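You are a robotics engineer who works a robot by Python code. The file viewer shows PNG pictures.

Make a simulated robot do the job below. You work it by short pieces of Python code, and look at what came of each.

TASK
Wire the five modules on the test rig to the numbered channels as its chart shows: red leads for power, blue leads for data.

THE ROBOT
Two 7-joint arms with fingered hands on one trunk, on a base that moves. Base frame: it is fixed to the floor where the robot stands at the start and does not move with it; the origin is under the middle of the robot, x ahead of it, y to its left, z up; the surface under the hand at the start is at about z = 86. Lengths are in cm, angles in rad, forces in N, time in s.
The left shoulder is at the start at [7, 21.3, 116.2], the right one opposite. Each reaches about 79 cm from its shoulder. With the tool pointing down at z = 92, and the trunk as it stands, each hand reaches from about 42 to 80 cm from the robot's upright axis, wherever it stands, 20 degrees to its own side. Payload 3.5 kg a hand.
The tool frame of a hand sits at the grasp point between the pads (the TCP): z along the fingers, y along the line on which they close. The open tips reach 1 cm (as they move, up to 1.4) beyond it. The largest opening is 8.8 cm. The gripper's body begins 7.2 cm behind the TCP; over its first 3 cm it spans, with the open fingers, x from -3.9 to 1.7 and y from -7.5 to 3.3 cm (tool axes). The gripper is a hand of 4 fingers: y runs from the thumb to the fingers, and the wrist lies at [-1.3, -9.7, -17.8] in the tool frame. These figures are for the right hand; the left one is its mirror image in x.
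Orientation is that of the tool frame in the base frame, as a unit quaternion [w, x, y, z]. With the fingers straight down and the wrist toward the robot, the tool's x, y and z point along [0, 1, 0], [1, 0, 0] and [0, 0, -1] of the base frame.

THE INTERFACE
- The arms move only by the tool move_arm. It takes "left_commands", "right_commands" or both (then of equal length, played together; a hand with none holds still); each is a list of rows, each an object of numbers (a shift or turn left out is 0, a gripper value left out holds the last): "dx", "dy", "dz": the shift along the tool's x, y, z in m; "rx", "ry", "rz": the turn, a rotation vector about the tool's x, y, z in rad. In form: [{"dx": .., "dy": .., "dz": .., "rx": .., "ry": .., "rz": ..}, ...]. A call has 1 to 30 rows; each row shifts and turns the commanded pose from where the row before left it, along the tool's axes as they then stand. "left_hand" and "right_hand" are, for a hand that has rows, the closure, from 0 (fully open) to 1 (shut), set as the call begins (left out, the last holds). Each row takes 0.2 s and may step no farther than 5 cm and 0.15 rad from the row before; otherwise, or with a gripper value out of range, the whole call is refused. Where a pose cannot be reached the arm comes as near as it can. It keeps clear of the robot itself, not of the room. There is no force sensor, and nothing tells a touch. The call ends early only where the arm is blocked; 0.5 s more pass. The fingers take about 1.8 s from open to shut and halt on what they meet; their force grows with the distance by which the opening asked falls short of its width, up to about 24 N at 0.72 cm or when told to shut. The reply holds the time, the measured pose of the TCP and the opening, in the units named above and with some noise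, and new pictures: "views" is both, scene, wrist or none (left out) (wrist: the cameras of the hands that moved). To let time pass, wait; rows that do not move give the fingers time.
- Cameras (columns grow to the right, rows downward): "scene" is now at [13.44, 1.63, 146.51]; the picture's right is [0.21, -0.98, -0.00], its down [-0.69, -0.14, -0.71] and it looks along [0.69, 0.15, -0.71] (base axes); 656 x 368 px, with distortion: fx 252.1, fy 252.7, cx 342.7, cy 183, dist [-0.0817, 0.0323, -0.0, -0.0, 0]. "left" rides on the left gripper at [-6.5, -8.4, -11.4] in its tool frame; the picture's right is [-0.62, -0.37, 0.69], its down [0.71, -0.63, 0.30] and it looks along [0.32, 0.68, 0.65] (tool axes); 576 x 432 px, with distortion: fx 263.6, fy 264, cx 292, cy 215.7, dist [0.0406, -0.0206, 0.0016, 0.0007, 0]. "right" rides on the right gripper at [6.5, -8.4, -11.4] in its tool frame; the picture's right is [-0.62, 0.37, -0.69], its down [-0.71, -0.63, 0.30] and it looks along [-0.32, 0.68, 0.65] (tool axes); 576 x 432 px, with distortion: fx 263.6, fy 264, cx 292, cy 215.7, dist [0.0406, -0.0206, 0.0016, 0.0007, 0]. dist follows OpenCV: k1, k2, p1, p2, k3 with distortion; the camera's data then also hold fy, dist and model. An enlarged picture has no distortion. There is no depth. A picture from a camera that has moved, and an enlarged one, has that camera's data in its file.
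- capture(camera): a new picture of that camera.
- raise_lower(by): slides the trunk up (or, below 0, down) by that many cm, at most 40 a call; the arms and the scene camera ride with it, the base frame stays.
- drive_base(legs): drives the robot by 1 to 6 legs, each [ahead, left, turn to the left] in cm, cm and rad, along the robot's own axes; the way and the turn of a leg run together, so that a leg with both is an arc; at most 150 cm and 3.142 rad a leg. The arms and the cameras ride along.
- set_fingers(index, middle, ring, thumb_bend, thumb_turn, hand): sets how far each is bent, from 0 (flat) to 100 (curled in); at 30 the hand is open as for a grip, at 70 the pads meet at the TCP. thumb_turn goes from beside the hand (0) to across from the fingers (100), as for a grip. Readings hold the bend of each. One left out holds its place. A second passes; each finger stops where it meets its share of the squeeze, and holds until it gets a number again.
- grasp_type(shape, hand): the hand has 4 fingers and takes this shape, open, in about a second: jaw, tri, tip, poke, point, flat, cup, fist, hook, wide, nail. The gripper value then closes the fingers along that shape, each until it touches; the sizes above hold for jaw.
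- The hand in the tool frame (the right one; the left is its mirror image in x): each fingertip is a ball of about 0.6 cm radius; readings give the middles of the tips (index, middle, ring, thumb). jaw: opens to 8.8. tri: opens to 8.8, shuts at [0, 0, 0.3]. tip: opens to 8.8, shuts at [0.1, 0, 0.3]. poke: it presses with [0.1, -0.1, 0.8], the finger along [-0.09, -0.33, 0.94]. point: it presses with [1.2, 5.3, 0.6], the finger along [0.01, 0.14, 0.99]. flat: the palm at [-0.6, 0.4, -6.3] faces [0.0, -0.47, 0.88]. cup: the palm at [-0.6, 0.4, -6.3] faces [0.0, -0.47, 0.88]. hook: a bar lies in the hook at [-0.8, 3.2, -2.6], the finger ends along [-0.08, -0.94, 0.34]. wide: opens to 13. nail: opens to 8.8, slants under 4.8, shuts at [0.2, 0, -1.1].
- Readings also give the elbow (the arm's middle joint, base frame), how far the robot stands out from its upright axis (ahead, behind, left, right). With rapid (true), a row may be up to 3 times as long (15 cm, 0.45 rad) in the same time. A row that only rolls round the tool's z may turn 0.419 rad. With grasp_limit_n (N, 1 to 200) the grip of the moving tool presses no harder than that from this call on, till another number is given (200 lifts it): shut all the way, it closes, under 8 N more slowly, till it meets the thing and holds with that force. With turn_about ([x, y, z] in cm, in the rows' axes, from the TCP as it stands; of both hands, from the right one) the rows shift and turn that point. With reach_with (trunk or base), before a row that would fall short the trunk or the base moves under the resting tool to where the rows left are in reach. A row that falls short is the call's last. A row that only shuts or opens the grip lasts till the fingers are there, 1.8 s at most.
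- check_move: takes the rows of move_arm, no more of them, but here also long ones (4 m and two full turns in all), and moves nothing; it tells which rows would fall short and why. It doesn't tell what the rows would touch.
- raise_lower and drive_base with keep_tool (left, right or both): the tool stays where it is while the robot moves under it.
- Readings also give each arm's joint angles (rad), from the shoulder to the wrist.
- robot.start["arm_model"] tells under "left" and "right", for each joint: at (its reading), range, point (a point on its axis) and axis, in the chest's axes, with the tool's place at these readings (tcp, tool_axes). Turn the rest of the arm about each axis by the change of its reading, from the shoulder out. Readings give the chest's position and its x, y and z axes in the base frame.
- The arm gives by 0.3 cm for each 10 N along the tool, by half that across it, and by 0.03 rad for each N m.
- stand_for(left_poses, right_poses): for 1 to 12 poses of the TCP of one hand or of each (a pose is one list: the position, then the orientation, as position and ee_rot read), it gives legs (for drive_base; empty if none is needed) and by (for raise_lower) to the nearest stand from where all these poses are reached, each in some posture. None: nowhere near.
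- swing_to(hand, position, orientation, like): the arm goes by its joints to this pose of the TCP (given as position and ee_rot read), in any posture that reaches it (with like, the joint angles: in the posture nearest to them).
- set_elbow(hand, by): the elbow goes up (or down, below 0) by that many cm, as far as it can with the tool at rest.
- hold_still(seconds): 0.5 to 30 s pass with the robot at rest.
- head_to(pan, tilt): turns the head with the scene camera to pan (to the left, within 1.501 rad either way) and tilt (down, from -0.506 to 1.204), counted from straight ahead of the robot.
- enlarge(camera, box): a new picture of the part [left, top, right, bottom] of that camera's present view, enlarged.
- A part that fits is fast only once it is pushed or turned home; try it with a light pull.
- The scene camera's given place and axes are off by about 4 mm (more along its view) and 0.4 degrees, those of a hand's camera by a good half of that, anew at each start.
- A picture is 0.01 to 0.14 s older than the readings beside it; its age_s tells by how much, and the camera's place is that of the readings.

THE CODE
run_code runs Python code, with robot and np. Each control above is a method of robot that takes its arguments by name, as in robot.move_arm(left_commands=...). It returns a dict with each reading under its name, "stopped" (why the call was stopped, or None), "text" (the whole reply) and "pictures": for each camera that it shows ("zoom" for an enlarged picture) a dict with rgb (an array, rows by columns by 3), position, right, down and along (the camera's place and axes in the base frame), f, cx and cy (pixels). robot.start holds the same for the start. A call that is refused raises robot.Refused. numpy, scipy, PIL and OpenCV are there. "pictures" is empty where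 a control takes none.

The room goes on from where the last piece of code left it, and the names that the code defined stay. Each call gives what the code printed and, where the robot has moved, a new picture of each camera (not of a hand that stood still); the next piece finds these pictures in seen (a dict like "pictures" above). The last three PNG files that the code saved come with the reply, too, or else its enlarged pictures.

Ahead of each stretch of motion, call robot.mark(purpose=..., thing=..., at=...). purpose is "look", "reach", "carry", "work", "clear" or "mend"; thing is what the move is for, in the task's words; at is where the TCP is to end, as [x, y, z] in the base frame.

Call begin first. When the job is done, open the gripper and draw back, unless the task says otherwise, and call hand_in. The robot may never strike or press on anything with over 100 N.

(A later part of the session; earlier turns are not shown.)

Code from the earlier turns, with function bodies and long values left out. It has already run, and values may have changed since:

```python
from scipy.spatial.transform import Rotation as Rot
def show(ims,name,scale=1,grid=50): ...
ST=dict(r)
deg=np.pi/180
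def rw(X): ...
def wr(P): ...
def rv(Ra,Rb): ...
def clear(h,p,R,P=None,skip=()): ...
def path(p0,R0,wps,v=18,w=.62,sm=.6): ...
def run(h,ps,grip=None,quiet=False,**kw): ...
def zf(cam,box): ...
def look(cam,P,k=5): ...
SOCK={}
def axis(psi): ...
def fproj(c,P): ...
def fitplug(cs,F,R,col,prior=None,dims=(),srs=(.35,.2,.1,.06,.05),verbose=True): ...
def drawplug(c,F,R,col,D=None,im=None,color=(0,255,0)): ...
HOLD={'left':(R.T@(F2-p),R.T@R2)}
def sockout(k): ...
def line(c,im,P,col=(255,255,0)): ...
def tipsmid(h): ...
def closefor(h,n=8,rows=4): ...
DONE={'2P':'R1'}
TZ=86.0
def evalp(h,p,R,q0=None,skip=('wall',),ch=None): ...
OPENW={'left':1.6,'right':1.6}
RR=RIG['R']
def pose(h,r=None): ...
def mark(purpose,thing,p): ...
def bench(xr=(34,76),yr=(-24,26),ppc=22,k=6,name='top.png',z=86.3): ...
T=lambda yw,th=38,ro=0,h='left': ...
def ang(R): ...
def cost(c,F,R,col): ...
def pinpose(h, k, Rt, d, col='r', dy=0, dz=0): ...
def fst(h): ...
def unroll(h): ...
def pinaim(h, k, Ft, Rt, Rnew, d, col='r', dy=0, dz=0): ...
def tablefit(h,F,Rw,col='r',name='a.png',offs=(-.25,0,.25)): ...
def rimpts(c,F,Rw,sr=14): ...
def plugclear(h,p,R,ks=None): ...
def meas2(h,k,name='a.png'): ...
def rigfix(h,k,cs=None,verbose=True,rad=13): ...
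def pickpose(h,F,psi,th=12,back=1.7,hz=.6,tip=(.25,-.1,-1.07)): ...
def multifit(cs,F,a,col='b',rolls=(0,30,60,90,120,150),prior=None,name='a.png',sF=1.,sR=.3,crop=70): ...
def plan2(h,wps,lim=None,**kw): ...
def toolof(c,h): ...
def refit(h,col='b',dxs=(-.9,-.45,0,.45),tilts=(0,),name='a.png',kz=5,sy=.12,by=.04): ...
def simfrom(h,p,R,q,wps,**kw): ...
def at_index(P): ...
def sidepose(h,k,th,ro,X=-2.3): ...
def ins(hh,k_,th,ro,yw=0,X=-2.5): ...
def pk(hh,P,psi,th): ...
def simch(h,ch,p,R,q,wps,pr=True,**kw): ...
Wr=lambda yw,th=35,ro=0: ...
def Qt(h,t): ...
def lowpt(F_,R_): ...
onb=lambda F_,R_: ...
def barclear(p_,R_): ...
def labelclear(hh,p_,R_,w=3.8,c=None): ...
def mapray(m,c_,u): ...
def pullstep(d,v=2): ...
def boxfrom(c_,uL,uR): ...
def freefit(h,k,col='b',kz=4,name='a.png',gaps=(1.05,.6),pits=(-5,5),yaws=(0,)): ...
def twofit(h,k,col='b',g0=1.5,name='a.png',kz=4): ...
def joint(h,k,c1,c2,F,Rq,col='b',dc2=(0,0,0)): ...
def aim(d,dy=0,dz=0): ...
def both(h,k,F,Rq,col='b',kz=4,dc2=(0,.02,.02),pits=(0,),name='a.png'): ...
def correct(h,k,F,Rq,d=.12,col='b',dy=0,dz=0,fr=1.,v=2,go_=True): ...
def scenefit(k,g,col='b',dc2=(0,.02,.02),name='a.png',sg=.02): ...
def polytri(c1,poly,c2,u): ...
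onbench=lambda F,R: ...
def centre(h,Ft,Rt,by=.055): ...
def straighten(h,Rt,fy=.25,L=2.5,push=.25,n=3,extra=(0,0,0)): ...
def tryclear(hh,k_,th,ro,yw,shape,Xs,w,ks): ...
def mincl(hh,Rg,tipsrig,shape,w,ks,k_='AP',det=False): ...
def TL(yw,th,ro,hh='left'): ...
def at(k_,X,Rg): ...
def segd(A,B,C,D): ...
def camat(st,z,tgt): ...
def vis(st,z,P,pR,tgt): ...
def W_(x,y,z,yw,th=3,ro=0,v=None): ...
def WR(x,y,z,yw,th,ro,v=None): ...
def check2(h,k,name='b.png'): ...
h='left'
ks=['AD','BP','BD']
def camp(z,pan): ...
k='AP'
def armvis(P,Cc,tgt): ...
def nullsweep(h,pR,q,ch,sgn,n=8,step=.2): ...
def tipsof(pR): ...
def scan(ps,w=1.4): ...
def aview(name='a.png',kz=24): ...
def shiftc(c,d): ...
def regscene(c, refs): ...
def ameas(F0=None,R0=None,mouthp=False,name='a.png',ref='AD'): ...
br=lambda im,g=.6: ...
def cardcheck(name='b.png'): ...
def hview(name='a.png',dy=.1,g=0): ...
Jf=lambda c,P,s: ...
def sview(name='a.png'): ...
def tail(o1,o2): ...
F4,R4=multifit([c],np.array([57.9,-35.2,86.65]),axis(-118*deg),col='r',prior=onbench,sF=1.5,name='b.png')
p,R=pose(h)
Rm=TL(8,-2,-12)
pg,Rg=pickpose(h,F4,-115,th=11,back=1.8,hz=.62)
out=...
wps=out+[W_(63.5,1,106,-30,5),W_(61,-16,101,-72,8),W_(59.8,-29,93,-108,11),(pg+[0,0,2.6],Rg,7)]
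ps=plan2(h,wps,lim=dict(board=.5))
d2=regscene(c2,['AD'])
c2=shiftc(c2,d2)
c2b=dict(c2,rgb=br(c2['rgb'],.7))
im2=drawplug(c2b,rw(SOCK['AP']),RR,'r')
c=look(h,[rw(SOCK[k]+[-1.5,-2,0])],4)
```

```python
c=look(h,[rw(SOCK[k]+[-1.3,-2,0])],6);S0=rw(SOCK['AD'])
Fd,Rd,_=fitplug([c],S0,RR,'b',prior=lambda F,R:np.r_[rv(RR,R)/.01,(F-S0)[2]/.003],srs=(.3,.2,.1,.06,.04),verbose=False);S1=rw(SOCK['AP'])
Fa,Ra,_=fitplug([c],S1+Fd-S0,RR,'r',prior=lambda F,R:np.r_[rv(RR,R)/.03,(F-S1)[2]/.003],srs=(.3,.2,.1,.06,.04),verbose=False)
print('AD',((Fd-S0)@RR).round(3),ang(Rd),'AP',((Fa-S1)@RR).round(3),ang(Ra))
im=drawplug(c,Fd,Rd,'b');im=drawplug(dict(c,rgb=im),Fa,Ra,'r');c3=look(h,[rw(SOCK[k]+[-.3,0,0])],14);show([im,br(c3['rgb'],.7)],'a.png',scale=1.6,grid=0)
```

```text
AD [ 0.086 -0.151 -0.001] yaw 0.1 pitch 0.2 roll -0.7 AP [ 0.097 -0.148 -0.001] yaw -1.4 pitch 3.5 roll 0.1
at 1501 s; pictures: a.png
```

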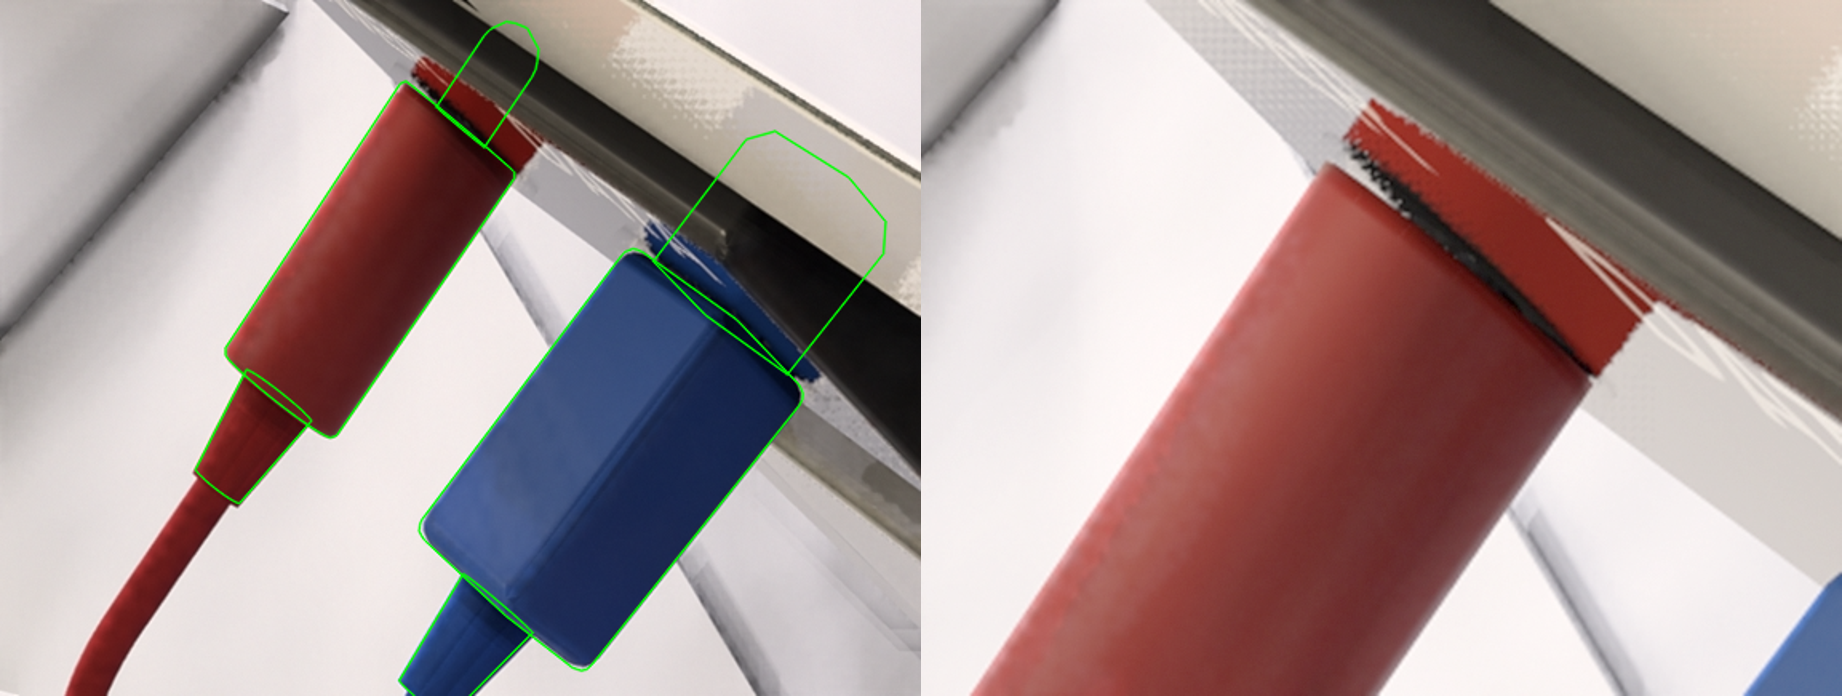

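```python
ims=[]
for kk in ('BP','AP','1P'):
    c=look(h,[rw(SOCK[kk]+[-1.5,0,0])],6);S1=rw(SOCK[kk])
    Fa,Ra,_=fitplug([c],S1+RR@[.09,-.15,0],RR,'r',prior=lambda F,R:np.r_[rv(RR,R)/.06,(F-S1)[2]/.003],srs=(.3,.2,.1,.06,.04),verbose=False);print(kk,((Fa-S1)@RR).round(3),ang(Ra))
    c3=look(h,[rw(SOCK[kk]+[-.3,0,0])],12);ims.append(br(c3['rgb'],.7))
for kk in ('AP','BP','DP','EP','2P','3P','4P','5P'):
    c=look('scene',[rw(SOCK[kk]+[-1.5,0,0])],24);S1=rw(SOCK[kk])
    def prior(F,R):
        e=wr(F)-SOCK[kk];return np.r_[e[0]/.01,rv(RR,R)/.1]
    Fa,Ra,_=fitplug([c],S1,RR,'r',prior=prior,srs=(.2,.1,.06,.04),verbose=False);print('scene',kk,((Fa-S1)@RR).round(2),ang(Ra),round(cost(c,Fa,Ra,'r')))
show(ims,'a.png',scale=1.1,grid=0)
```

```text
BP [ 0.237 -0.191 -0.   ] yaw 1.8 pitch 0.4 roll 0.0
AP [ 0.102 -0.148 -0.   ] yaw -1.9 pitch 3.8 roll 0.1
1P [ 0.099 -0.191 -0.   ] yaw -0.5 pitch 2.9 roll 0.0
scene AP [ 0.    0.02 -0.01] yaw 0.4 pitch 1.5 roll -0.0 102
scene BP [-0.   -0.14  0.27] yaw -2.8 pitch 8.5 roll 0.3 67
scene DP [-0.    0.01  0.16] yaw -1.2 pitch 3.8 roll 0.0 77
scene EP [-0.    0.04  0.15] yaw 0.3 pitch 3.0 roll -0.0 71
scene 2P [ 0.    0.06 -0.1 ] yaw 0.4 pitch 2.3 roll -0.0 89
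scene 3P [ 0.    0.03 -0.05] yaw -0.2 pitch 0.3 roll -0.0 66
scene 4P [ 0.    0.02 -0.06] yaw 0.7 pitch 1.3 roll -0.0 79
scene 5P [ 0.    0.02 -0.02] yaw -0.2 pitch 0.0 roll 0.0 64
at 1501 s; pictures: a.png
```

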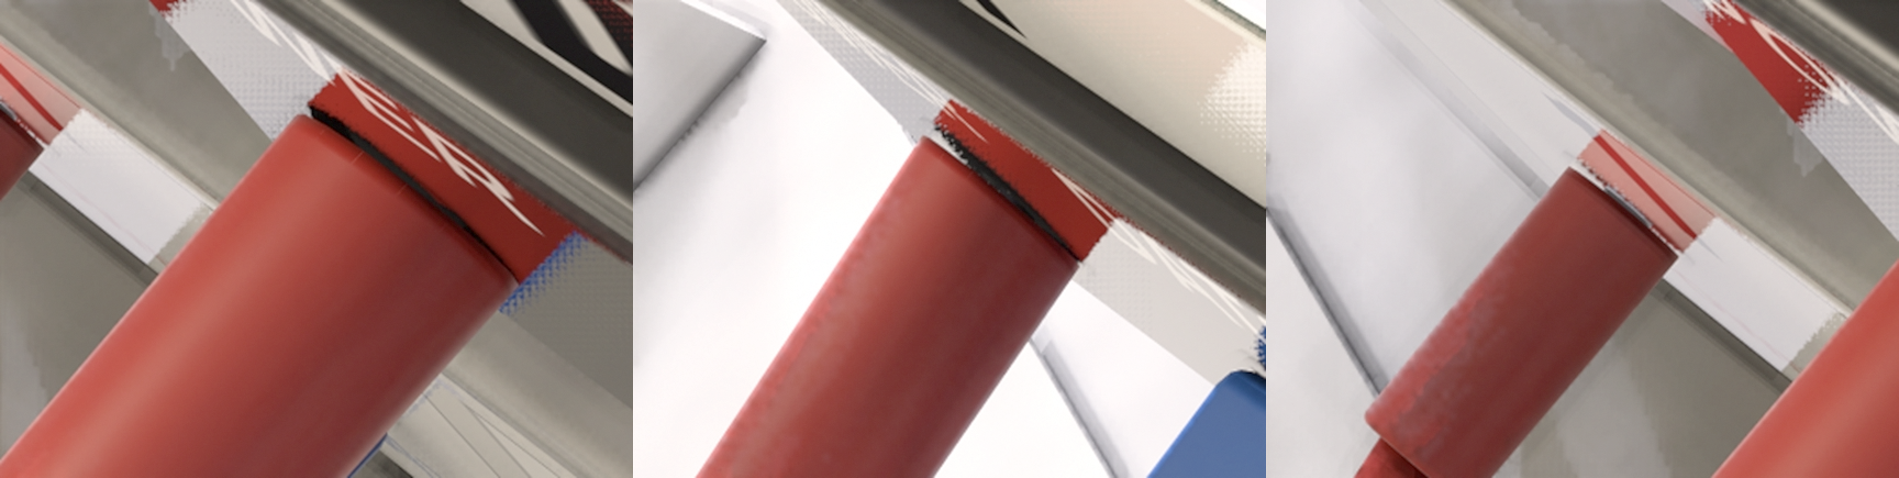

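```python
k='CP';wps=[W_(63.5,1,106,-30,5),W_(61,-16,101,-72,8),W_(59.8,-29,93,-108,11),(pg+[0,0,2.6],Rg,7)]
ps=plan2(h,wps)
if plan2.ok:
    mark('reach','red plug of channel 5',pg)
    run(h,ps+[ps[-1]],grip=.775);fst(h)
    F4,R4=tablefit(h,F4,R4,'r')
```

```text
sim rows 24 err 0.00 margin 0.29 q [ 1.84 -0.1   0.87  1.42  0.59  0.24 -0.14] elbow [ 47.  -3. 124.] {'rig': (7.0, 35, 0), 'board': (6.5, 42, 0), 'table': (2.6, 40, 23), 'wall': (21.1, 42, 23), 'box': (11.2, 46, 9)} 
check: every row is in reach 
t 1506.4 left [ 59.71 -32.13  88.14] err [0.19 0.08 0.02] [ 0.1  0.3 -0.4] open 1.91 q [ 1.96 -0.22  0.65  1.45  0.41  0.17  0.06] chest z 117.96
 open 1.91 tips [[-0.21, 1.59, -0.98], [-0.22, -1.7, -1.16]] dist 3.29 bend [71.0, 93.0, 95.0, 50.0, 100.0] t 1506.4
 fit 86 [ 58.87 -33.46  86.68] yaw -122.0 pitch 0.4 roll 0.0
 tips vs plug [[-1.57, 1.76, 2.47], [-1.5, -1.53, 2.65]] mid [-1.53  0.11  2.56]
at 1506 s; pictures: scene, left, a.png
```

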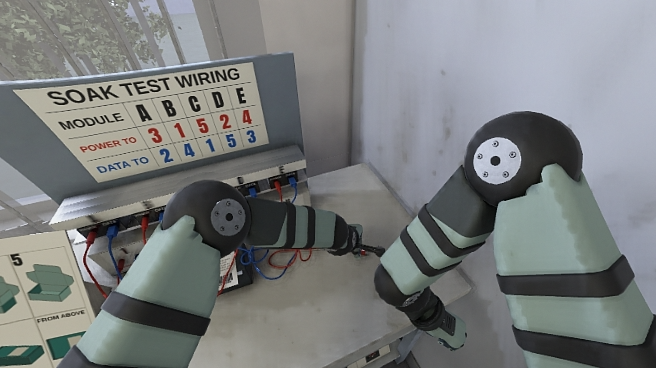

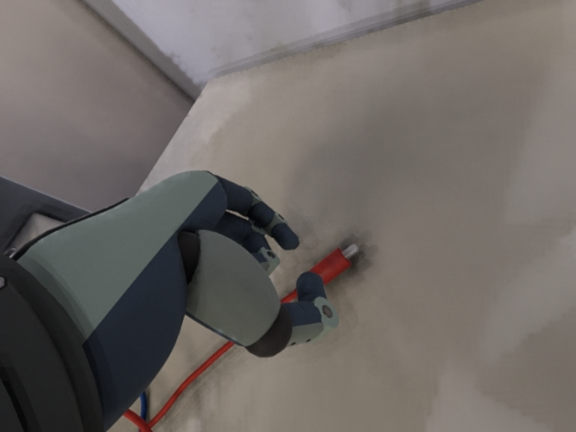

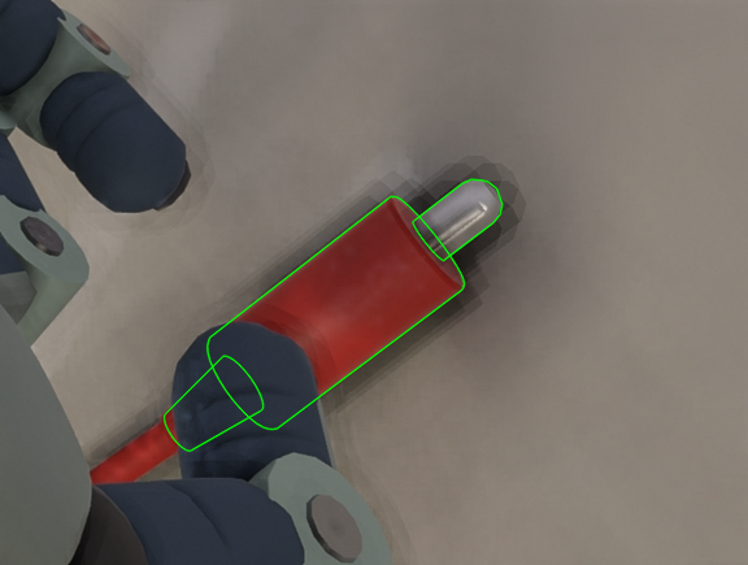

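```python
p,R=pose(h);m=tipsmid(h);tg=F4-R4[:,0]*1.85;tg[2]=TZ+.6;q=p+(tg-m)
run(h,path(p,R,[(np.r_[q[:2],p[2]-1.0],R),(q,R)],v=3.5,sm=.3)+[(q,R)]);print((tipsmid(h)-tg).round(2))
F4b,R4b=tablefit(h,F4,R4,'r',offs=(0,))
```

```text
t 1508.1 left [ 59.7  -31.9   85.52] err [-0.03 -0.09  0.01] [0. 0. 0.] open 1.91 q [ 1.9  -0.23  0.61  1.42  0.39  0.2   0.04] chest z 117.96
[-0.03 -0.09  0.01]
 fit 126 [ 58.66 -33.8   86.74] yaw -120.5 pitch -1.8 roll 0.0
 tips vs plug [[-2.13, 1.74, -0.28], [-2.15, -1.55, -0.1]] mid [-2.14  0.1  -0.19]
at 1508 s; pictures: scene, left, a.png
```

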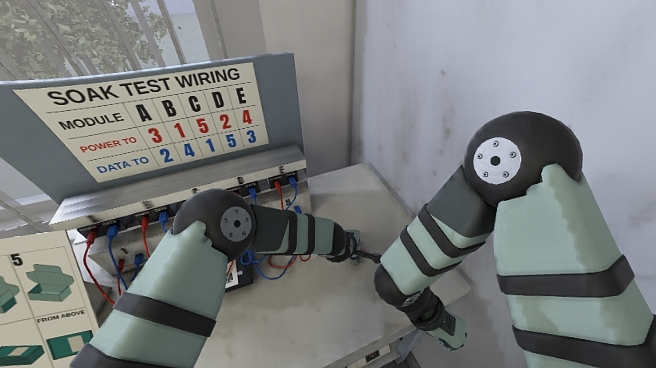

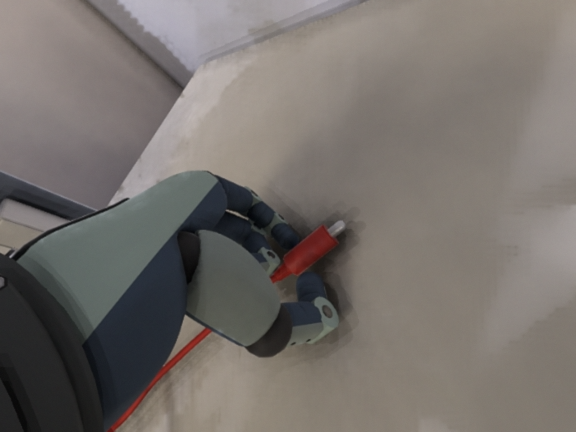

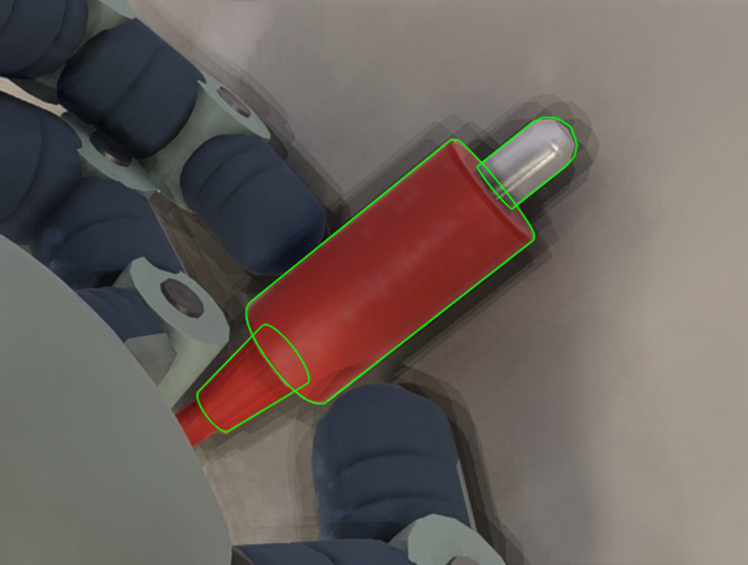

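```python
closefor(h,7,5);p,R=pose(h);HOLD[h]=(R.T@(F4b-p),R.T@R4b);unroll(h);F,Rw=refit(h,'r')
OPENW[h]=1.4;ks2=['BD','CD','BP','DP']
for ro in (-22,-28,-33,-38):
    for th in (26,30):
        Rt_=T(0,th,ro,h);print(ro,th,tryclear(h,'CP',th,ro,0,'nail',(-3.3,-2.3),1.4,ks2),tryclear(h,'CP',th,ro,0,'nail',(-4.0,-3.2),2.0,ks2)[0],np.round(evalp(h,*pinpose(h,'CP',Rt_,1.0),q0=[2.1,.1,0,1.3,.7,-.5,1.2])[:2],2))
OPENW[h]=1.4
```

```text
t 1509.9 open 0.88 [-0.33  0.89 -1.11 -0.22 -1.15 -1.17]
 refit [155, 152, 151, 109] [-2.43 -0.29 -0.9 ] tilt 12.5 yaw 1.1 yaw -119.6 pitch -1.6 roll -0.1 [[-2.08, 1.22, -0.25], [-2.23, -0.82, -0.22]]
-22 26 ({'BD': (1.1, 42), 'CD': (0.9, 44), 'rig': (1.7, 40)}, -1.2) {'BD': (0.9, 42), 'CD': (0.9, 44)} [0.  0.6]
-22 30 ({'BD': (1.1, 42), 'CD': (0.9, 44), 'rig': (1.7, 40)}, -2.1) {'BD': (0.9, 42), 'CD': (0.9, 44)} [0.  0.6]
-28 26 ({'BD': (1.0, 42), 'CD': (1.3, 44), 'rig': (1.7, 40)}, -1.2) {'BD': (0.8, 42), 'CD': (1.3, 44)} [0.   0.58]
-28 30 ({'BD': (1.0, 42), 'CD': (1.3, 44), 'rig': (1.7, 40)}, -2.1) {'BD': (0.8, 42), 'CD': (1.2, 44)} [0.   0.58]
-33 26 ({'BD': (0.9, 42), 'CD': (1.6, 44), 'rig': (1.7, 40)}, -1.2) {'BD': (0.8, 42), 'CD': (1.6, 44)} [0.   0.56]
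-33 30 ({'BD': (1.0, 42), 'CD': (1.6, 44), 'rig': (1.7, 40)}, -2.1) {'BD': (0.9, 42), 'CD': (1.5, 44)} [0.   0.56]
-38 26 ({'BD': (1.0, 42), 'CD': (1.9, 44), 'rig': (1.7, 40)}, -1.2) {'BD': (0.9, 42), 'CD': (1.8, 43)} [0.   0.54]
-38 30 ({'BD': (1.1, 42), 'CD': (1.8, 44), 'rig': (1.7, 40)}, -2.1) {'BD': (1.0, 42), 'CD': (1.8, 43)} [0.   0.54]
at 1510 s; pictures: scene, left, a.png
```

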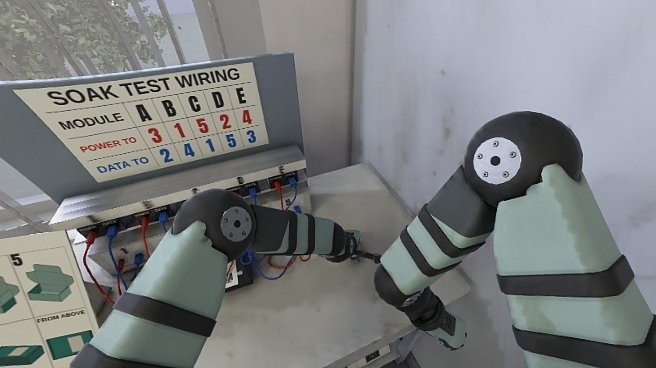

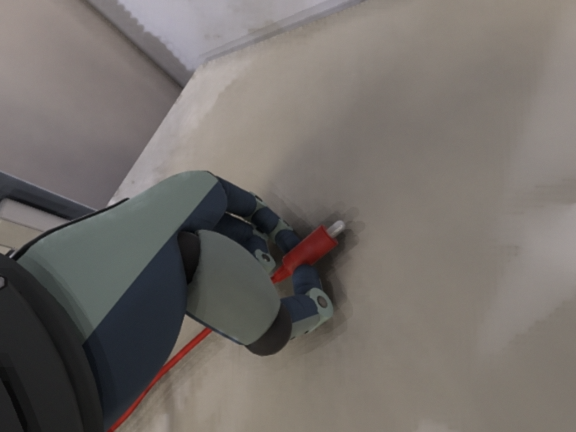

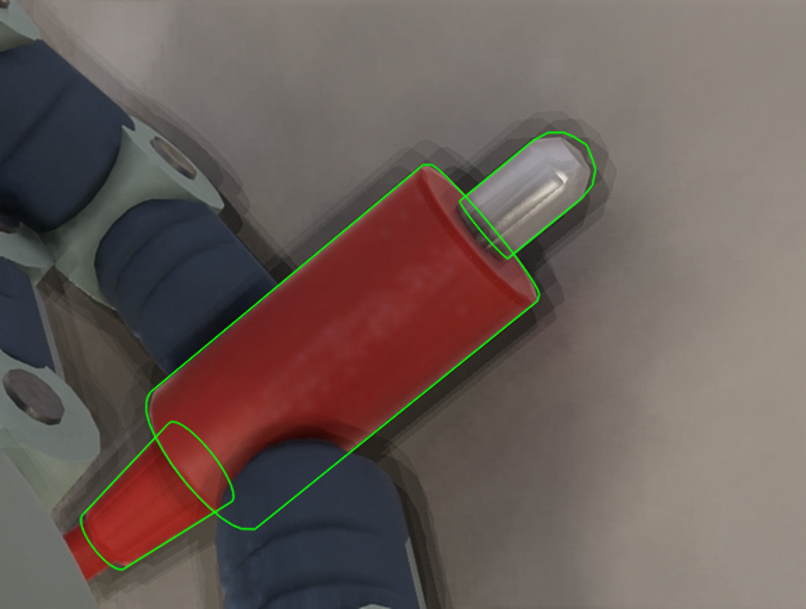

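```python
p,R=pose(h)
wps=[(p+[-.3,.4,2.2],R,5),W_(55.5,-24.5,88.6,-102,11),W_(50.5,-18.5,89.2,-90,11),W_(48.8,-14,91,-68,12),W_(52,-12,97,-35,16,-8)]
ps=plan2(h,wps,v=13);_=simfrom(h,p,R,np.array(ST['left_joint angles']),wps)
if plan2.ok:
    mark('carry','red plug of channel 5 to module C power',pinpose(h,'CP',T(0,30,-30,h),1.0)[0])
    run(h,ps,grasp_limit_n=8);fst(h);F,Rw=refit(h,'r')
    c=look('scene',[np.array([61.,-11,90])],5);show([c['rgb']],'b.png',scale=2,grid=0)
```

```text
sim rows 20 err 0.00 margin 0.19 q [ 2.34 -0.06  0.9   2.13  1.15 -0.13  1.68] elbow [ 41.  -1. 137.] {'rig': (16.2, 32, 0), 'board': (27.5, 53, 7), 'table': (-0.0, 40, 0), 'wall': (21.6, 42, 0), 'box': (8.9, 46, 17)} 
check: every row is in reach 
0.19/1 0.22/1 0.25/1 0.29/1 0.35/1 0.40/1 0.42/1 0.40/1 0.30/4 0.25/4 0.22/4 0.23/4 0.25/4 0.27/4 0.28/4 0.29/4 0.30/4 0.31/4 [ 2.34 -0.06  0.9   2.13  1.15 -0.13  1.68] {'rig': 16.2, 'board': 27.9, 'table': -0.0, 'wall': 21.6, 'box': 8.9}
t 1515.0 left [ 52.08 -11.83  96.84] err [ 0.08  0.17 -0.16] [ 0.3 -0.1  0.6] open 0.77 q [ 2.33 -0.05  0.9   2.15  1.16 -0.12  1.69] chest z 117.96
 open 0.77 tips [[-0.29, 0.78, -0.99], [-0.22, -1.15, -1.17]] dist 1.94 bend [74.0, 100.0, 100.0, 50.0, 100.0] t 1515.0
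 refit [135, 131, 83, 82] [-2.38 -0.2  -0.75] tilt 10.1 yaw 0.5 yaw -40.0 pitch 6.0 roll -8.2 [[-2.1, 1.0, -0.13], [-2.21, -0.93, 0.04]]
at 1515 s; pictures: scene, left, a.png, b.png
```

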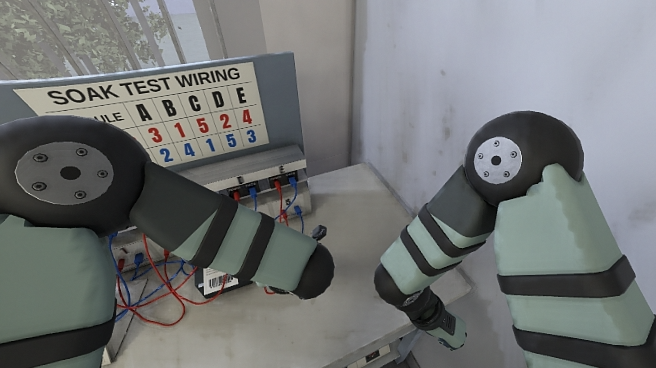

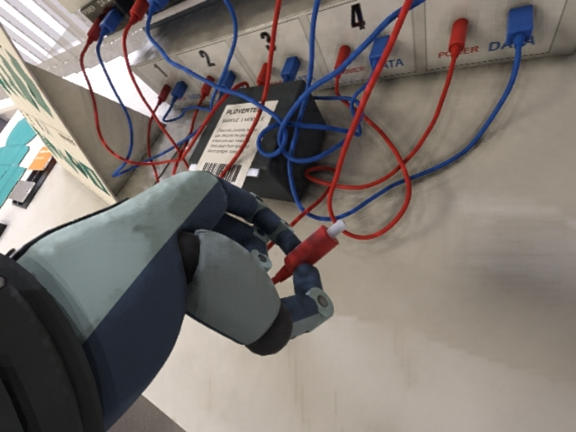

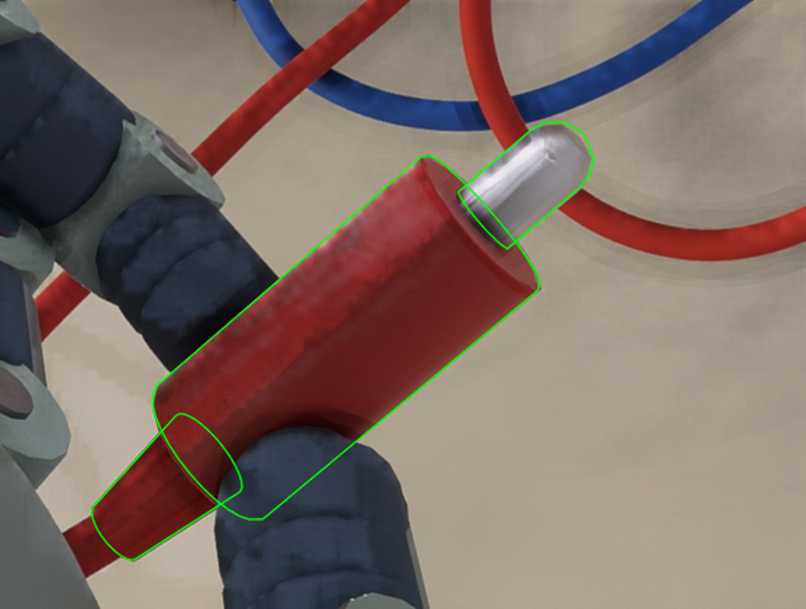

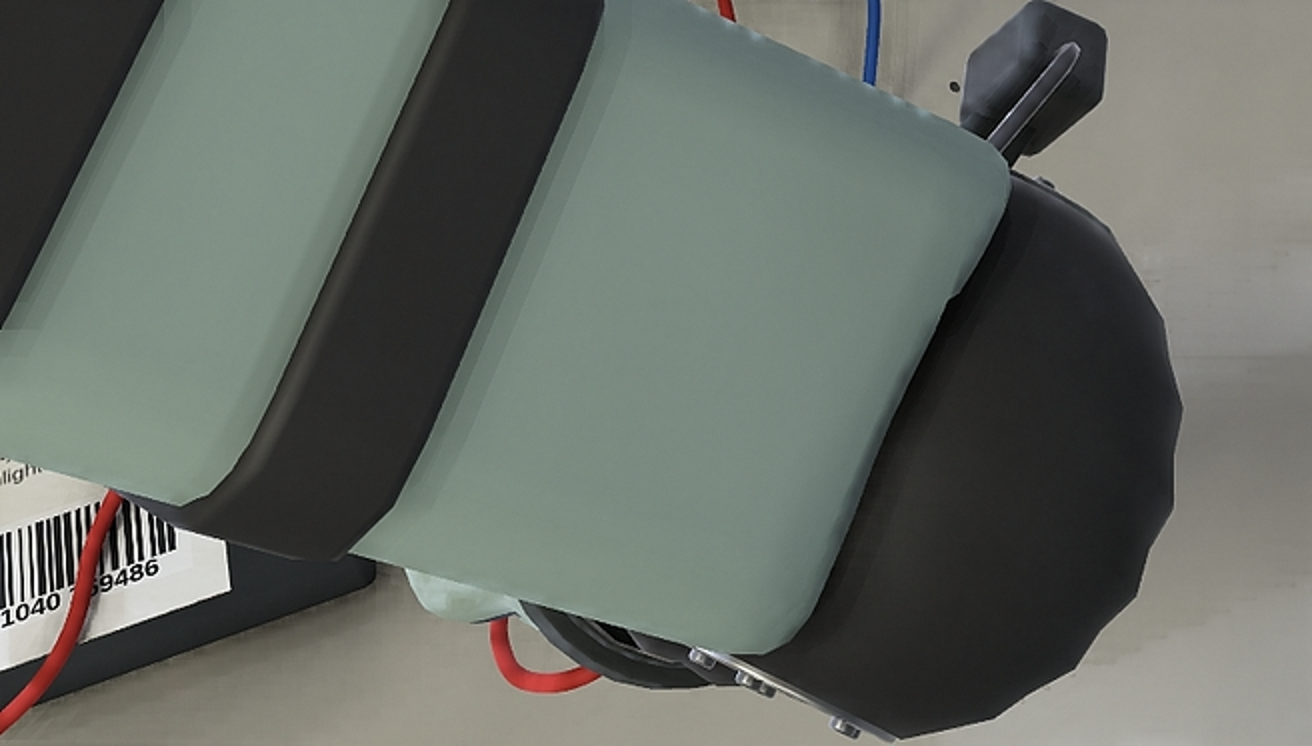

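```python
c=zf(h,[250,90,450,250]);show([c['rgb']],'a.png',scale=2.4,grid=0)
```

```text
at 1515 s; pictures: a.png
```

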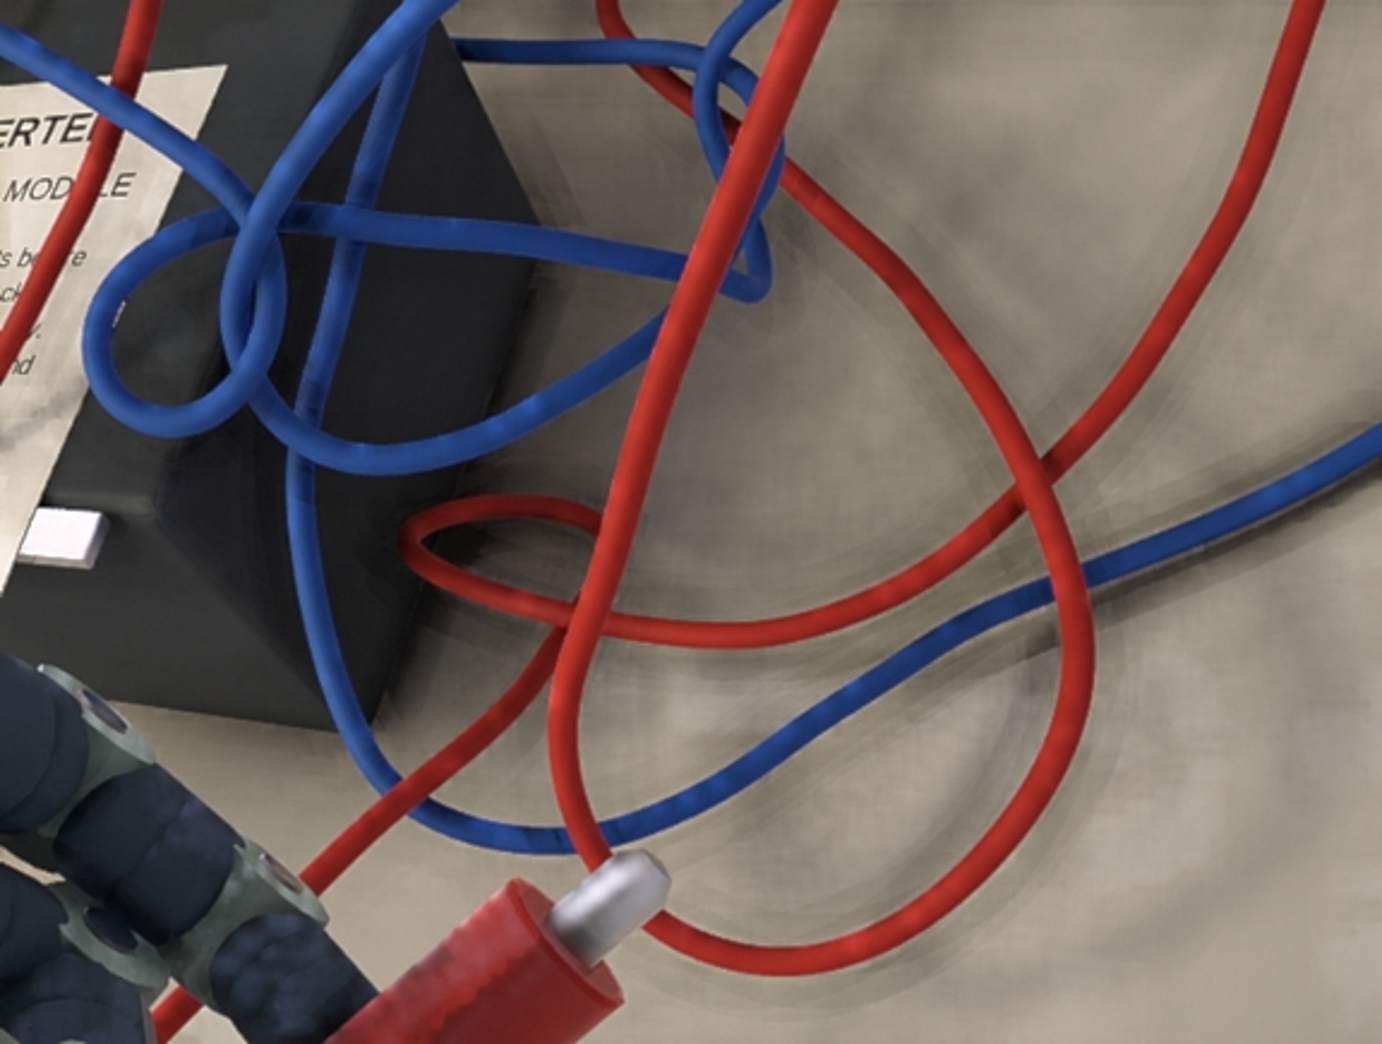

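```python
k='CP';ro=-30;Rt_=T(0,29,ro,h);pe,_=pinpose(h,k,Rt_,1.0)
wps=[W_(56.5,-9.5,102.5,-15,21,-16),W_(63.5,-3,105.5,3,26,-25),(pe+RR@[-3.2,-2,3.2],Rt_),(pe+RR@[-1.2,0,.9],Rt_,7),(pe,Rt_,4)]
ps=plan2(h,wps,v=13);print([plugclear(h,*x) for x in ps[-8:]])
if plan2.ok:
    mark('carry','red plug of channel 5 to module C power',pe)
    run(h,ps+[ps[-1]]);fst(h);F,Rw=refit(h,'r',name=None,tilts=(0,-12,12));Ft,Rt=meas2(h,k);Ft=centre(h,Ft,Rt)
```

```text
sim rows 19 err 0.00 margin 0.32 q [ 2.34  0.46  0.46  1.65  0.91 -0.19  1.62] elbow [ 43.  15. 135.] {'rig': (3.4, 40, 17), 'board': (14.7, 9, 16), 'table': (11.2, 40, 0), 'wall': (34.4, 36, 0), 'box': (6.0, 46, 18)} 
check: every row is in reach 
[{}, {}, {'CD': (2.2, 43)}, {'CD': (1.7, 43)}, {'CD': (1.4, 44), 'BD': (2.3, 42)}, {'CD': (0.9, 44), 'BD': (1.9, 42)}, {'CD': (0.6, 44), 'BD': (1.8, 42)}, {'CD': (0.6, 44), 'BD': (1.8, 42)}]
t 1519.8 left [ 71.82   6.76 100.72] err [-0.2   0.09 -0.01] [-0.4 -0.1 -0.1] open 0.77 q [ 2.31  0.52  0.57  1.66  1.03 -0.14  1.58] chest z 118.04
 open 0.77 tips [[-0.29, 0.78, -0.99], [-0.22, -1.15, -1.17]] dist 1.94 bend [74.0, 100.0, 100.0, 50.0, 100.0] t 1519.8
 refit [100, 100, 99, 99] [-2.35 -0.19 -0.69] tilt 13.4 yaw 3.0 yaw 10.7 pitch 12.1 roll -31.6 [[-2.02, 1.08, -0.19], [-2.23, -0.84, -0.03]]
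 rigfix n 6 shift(rig) [-0.074  0.018  0.072] rot [ 0.109  0.021 -0.053] resid [0. 0. 0. 0. 0. 0.]
 rimfit [-2.45 -0.24 -0.86] tilt 6.2 yaw -2.9 rim 19 edges 75 [[-2.21, 0.9, -0.1], [-2.2, -1.03, 0.07]]
 front [-2.2   0.07  0.  ] ball [-1.55  0.18  0.25] yaw 9.3 pitch 21.1 roll -30.7
 along the view -0.21 ball [-1.56  0.16  0.47] [[-2.28, 1.02, -0.27], [-2.27, -0.91, -0.09]]
at 1520 s; pictures: scene, left, a.png
```

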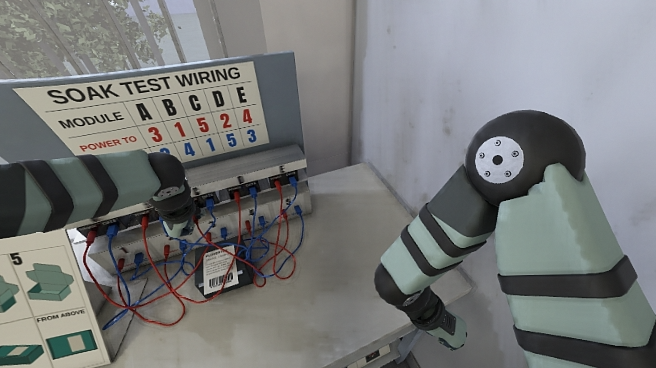

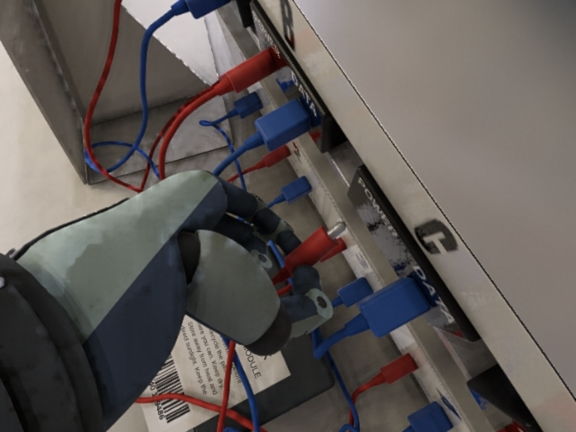

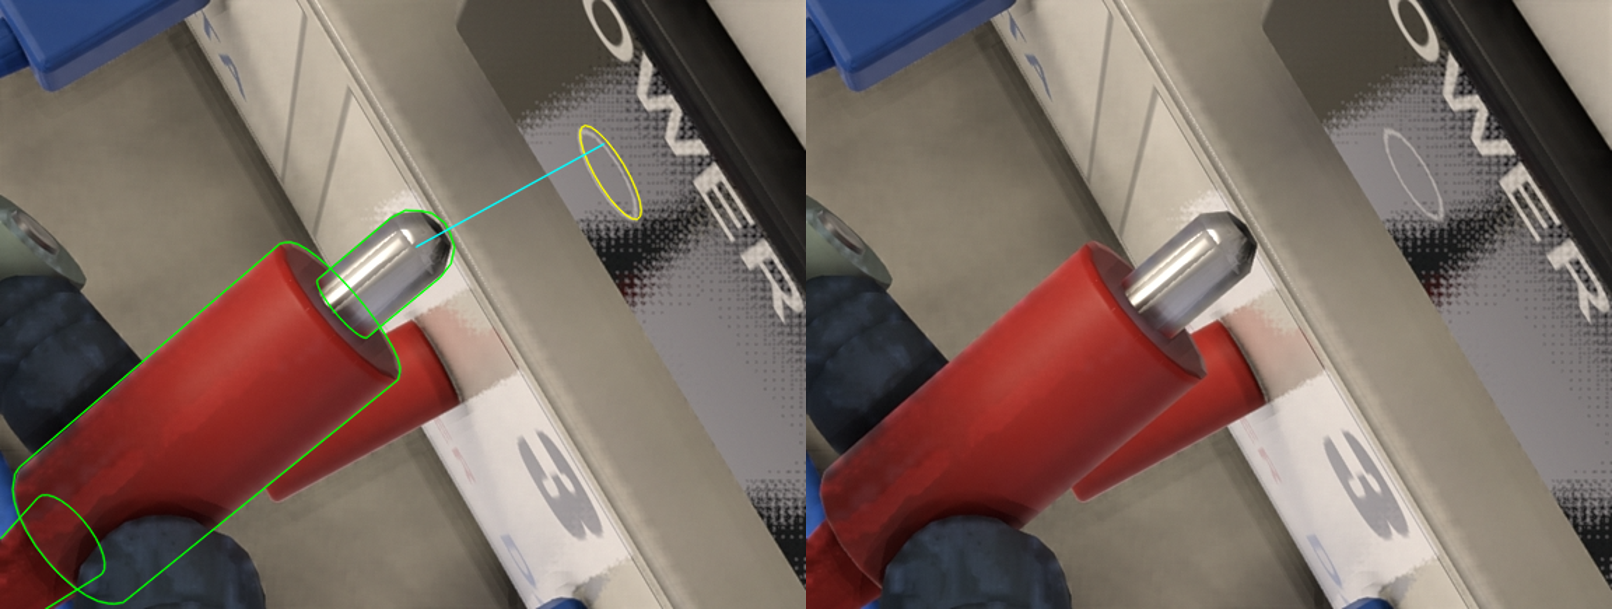

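```python
c2=look('scene',[rw(SOCK[k]+[-2.5,-1,0])],18);d2=regscene(c2,['CD']);print((d2@RR).round(2));c2=shiftc(c2,d2);c2b=dict(c2,rgb=br(c2['rgb'],.7))
im2=drawplug(c2b,Ft,Rt,'r');line(c2,im2,sockout(k));c3=look('scene',[np.array([61.,0,92])],6)
show([im2[:,60:-60],c3['rgb']],'a.png',scale=1.6,grid=0)
```

```text
[-0.01 -0.05 -0.02]
at 1520 s; pictures: a.png
```

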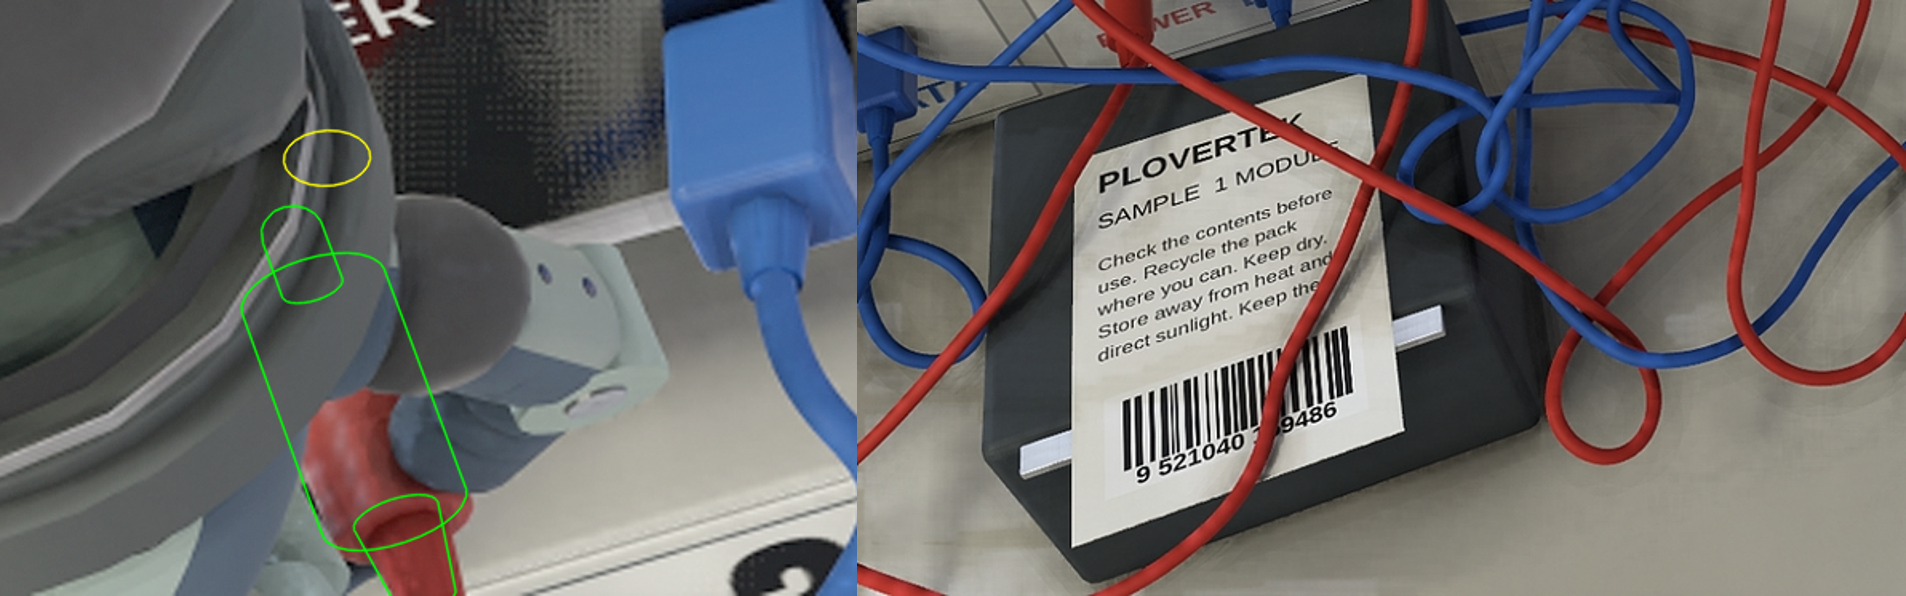

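```python
def cmeas(F0,R0,mouthp=False,name='a.png',ref='CD',rim=True):
    ap,x=rigfix(h,k,verbose=False);c1=ap(look(h,[rw(SOCK[k]+[-2.2,0,0])],4.2));p,R=toolof(c1,h);p=p+x[:3]
    c2=look('scene',[rw(SOCK[k]+[-2.8,-1.5,-.5])],18);d2=regscene(c2,[ref]);c2=shiftc(c2,d2);o=[]
    def pm(F,Rw):
        if not mouthp: return np.zeros(0)
        a=RR.T@Rw[:,0];e=wr(F)-SOCK[k];t=min(-e[0]/a[0],.7);return (e+a*t)[1:]/.04
    for dz in (-.2,0,.2):
        for dp in (-4,4):
            F,Rw,_=fitplug([c1,c2],F0+RR@[0,0,dz],Rot.from_rotvec(RR[:,1]*dp*deg).as_matrix()@R0,'r',prior=pm,srs=(.2,.12,.08,.05,.04),verbose=False)
            if rim:
                for it in range(2):
                    rp=rimpts(c1,F,Rw)
                    def pr(F2,R2):
                        if not rp: return pm(F2,R2)
                        t=np.array([a[0] for a in rp]);U=np.array([a[1] for a in rp]);D=np.array([a[2] for a in rp]);u=fproj(c1,F2+.62*(np.outer(np.cos(t),R2[:,1])+np.outer(np.sin(t),R2[:,2])));z=((u-U)*D).sum(1)/.7
                        return np.r_[pm(F2,R2),np.sign(z)*np.sqrt(np.log1p(z*z))]
                    F,Rw,_=fitplug([c1,c2],F,Rw,'r',prior=pr,srs=(.06,.04),verbose=False)
            o.append((cost(c1,F,Rw,'r'),cost(c2,F,Rw,'r'),F,Rw))
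    o.sort(key=lambda t:-t[0]-t[1])
    for s1,s2,F,Rw in o[:4]: e=wr(F)-SOCK[k];print('  %.0f %.0f front'%(s1,s2),e.round(2),'ball',(e+(RR.T@Rw)[:,0]*.7).round(2),ang(Rw))
    s1,s2,F,Rw=o[0];ft=np.array(ST[h+'_fingertips'])[[0,3]]@R.T+p
    print('  tips mid',(wr(ft.mean(0))-SOCK[k]).round(2),'tips on plug',((ft-F)@Rw).round(2).tolist(),plugclear(h,p,R))
    im=drawplug(c2,F,Rw,'r');im1=drawplug(c1,F,Rw,'r');line(c1,im1,sockout(k));e=wr(F)-SOCK[k];a=(RR.T@Rw)[:,0];bb=F+Rw[:,0]*.7;line(c1,im1,np.array([bb,bb-RR[:,0]*(e+a*.7)[0]]),(0,255,255))
    show([im1,im[:,100:-100]],name,scale=1.7,grid=0);cmeas.pR=(p-x[:3],R);cmeas.x=x;return F,Rw
F,Rw=cmeas(Ft,Rt)
```

```text
65 36 front [-2.2   0.07  0.01] ball [-1.56  0.19  0.26] yaw 10.0 pitch 20.4 roll -30.3
  64 35 front [-2.21  0.07  0.01] ball [-1.56  0.19  0.25] yaw 10.1 pitch 20.4 roll -31.6
  65 34 front [-2.21  0.07  0.01] ball [-1.56  0.19  0.26] yaw 10.0 pitch 20.5 roll -30.4
  64 34 front [-2.21  0.07  0.01] ball [-1.56  0.19  0.25] yaw 10.1 pitch 20.4 roll -31.6
  tips mid [-4.15 -0.24 -0.9 ] tips on plug [[-2.15, 1.08, -0.23], [-2.17, -0.85, -0.03]] {'CD': (0.7, 44), 'BD': (1.7, 42)}
at 1520 s; pictures: a.png
```

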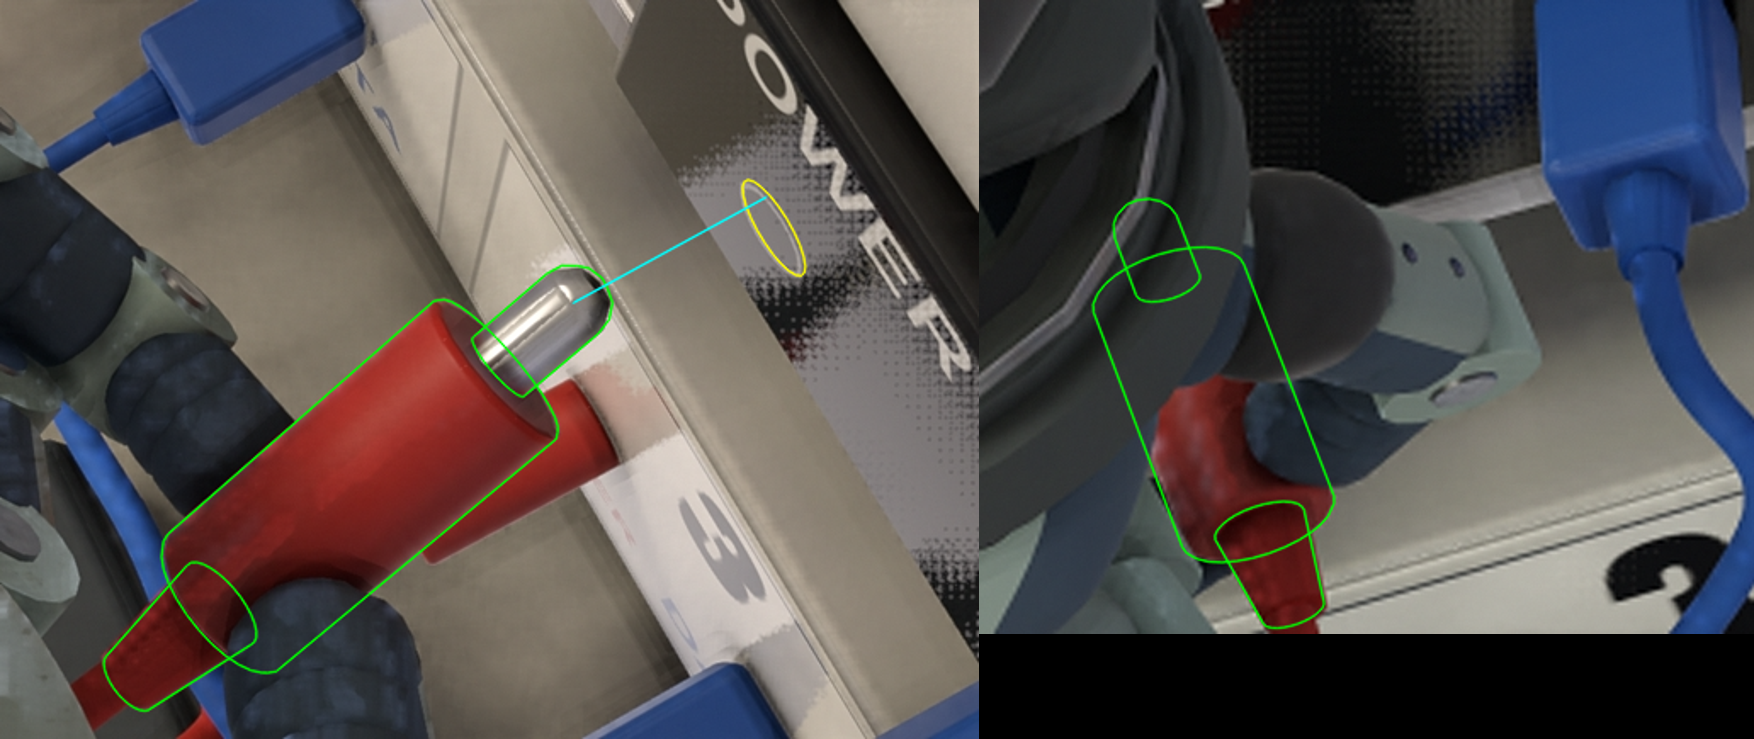

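```python
p,R=cmeas.pR;x=cmeas.x;HOLD[h]=(R.T@(F-x[:3]-p),R.T@Rw);unroll(h);Fm,Rm_=F,Rw
for yw,th,ro in ((-5,24,-30),(-6,22,-30),(-6,24,-34),(-8,22,-34),(-8,20,-34),(-4,22,-32)):
    Rn=T(yw,th,ro,h);q=pinaim(h,k,Fm,Rm_,Rn,.1);q2=pinaim(h,k,Fm,Rm_,Rn,-.36)
    print(yw,th,ro,ang(Rn@HOLD[h][1]),plugclear(h,q+x[:3],Rn),plugclear(h,q2+x[:3],Rn),clear(h,q2,Rn,None,('wall','table','box','board')),'camX %.1f'%wr(q2+Rn@[-6.5,-8.4,-11.4])[0])
```

```text
-5 24 -30 yaw 2.2 pitch 16.0 roll -30.7 {'CD': (0.7, 44), 'BD': (1.1, 42)} {'CD': (0.7, 44), 'BD': (1.1, 42)} {'rig': (1.9, 40)} camX -1.2
-6 22 -30 yaw 0.2 pitch 14.3 roll -30.5 {'CD': (0.9, 44), 'BD': (0.9, 42)} {'CD': (0.9, 44), 'BD': (0.9, 42)} {'rig': (1.9, 41)} camX -0.8
-6 24 -34 yaw 2.4 pitch 15.5 roll -34.8 {'CD': (1.0, 44), 'BD': (1.2, 42)} {'CD': (1.0, 44), 'BD': (1.2, 42)} {'rig': (1.9, 41)} camX -1.1
-8 22 -34 yaw -0.8 pitch 13.9 roll -34.6 {'CD': (1.2, 44), 'BD': (1.0, 42)} {'CD': (1.2, 44), 'BD': (1.0, 42)} {'rig': (1.8, 41)} camX -0.8
-8 20 -34 yaw -2.0 pitch 12.2 roll -34.4 {'CD': (1.3, 44), 'BD': (0.9, 42)} {'CD': (1.3, 44), 'BD': (0.9, 42)} {'rig': (1.8, 41)} camX -0.4
-4 22 -32 yaw 2.7 pitch 14.1 roll -32.6 {'CD': (0.9, 44), 'BD': (1.1, 42)} {'CD': (0.9, 44), 'BD': (1.1, 42)} {'rig': (2.0, 40)} camX -0.8
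at 1520 s; pictures: none, as the robot has not moved
```

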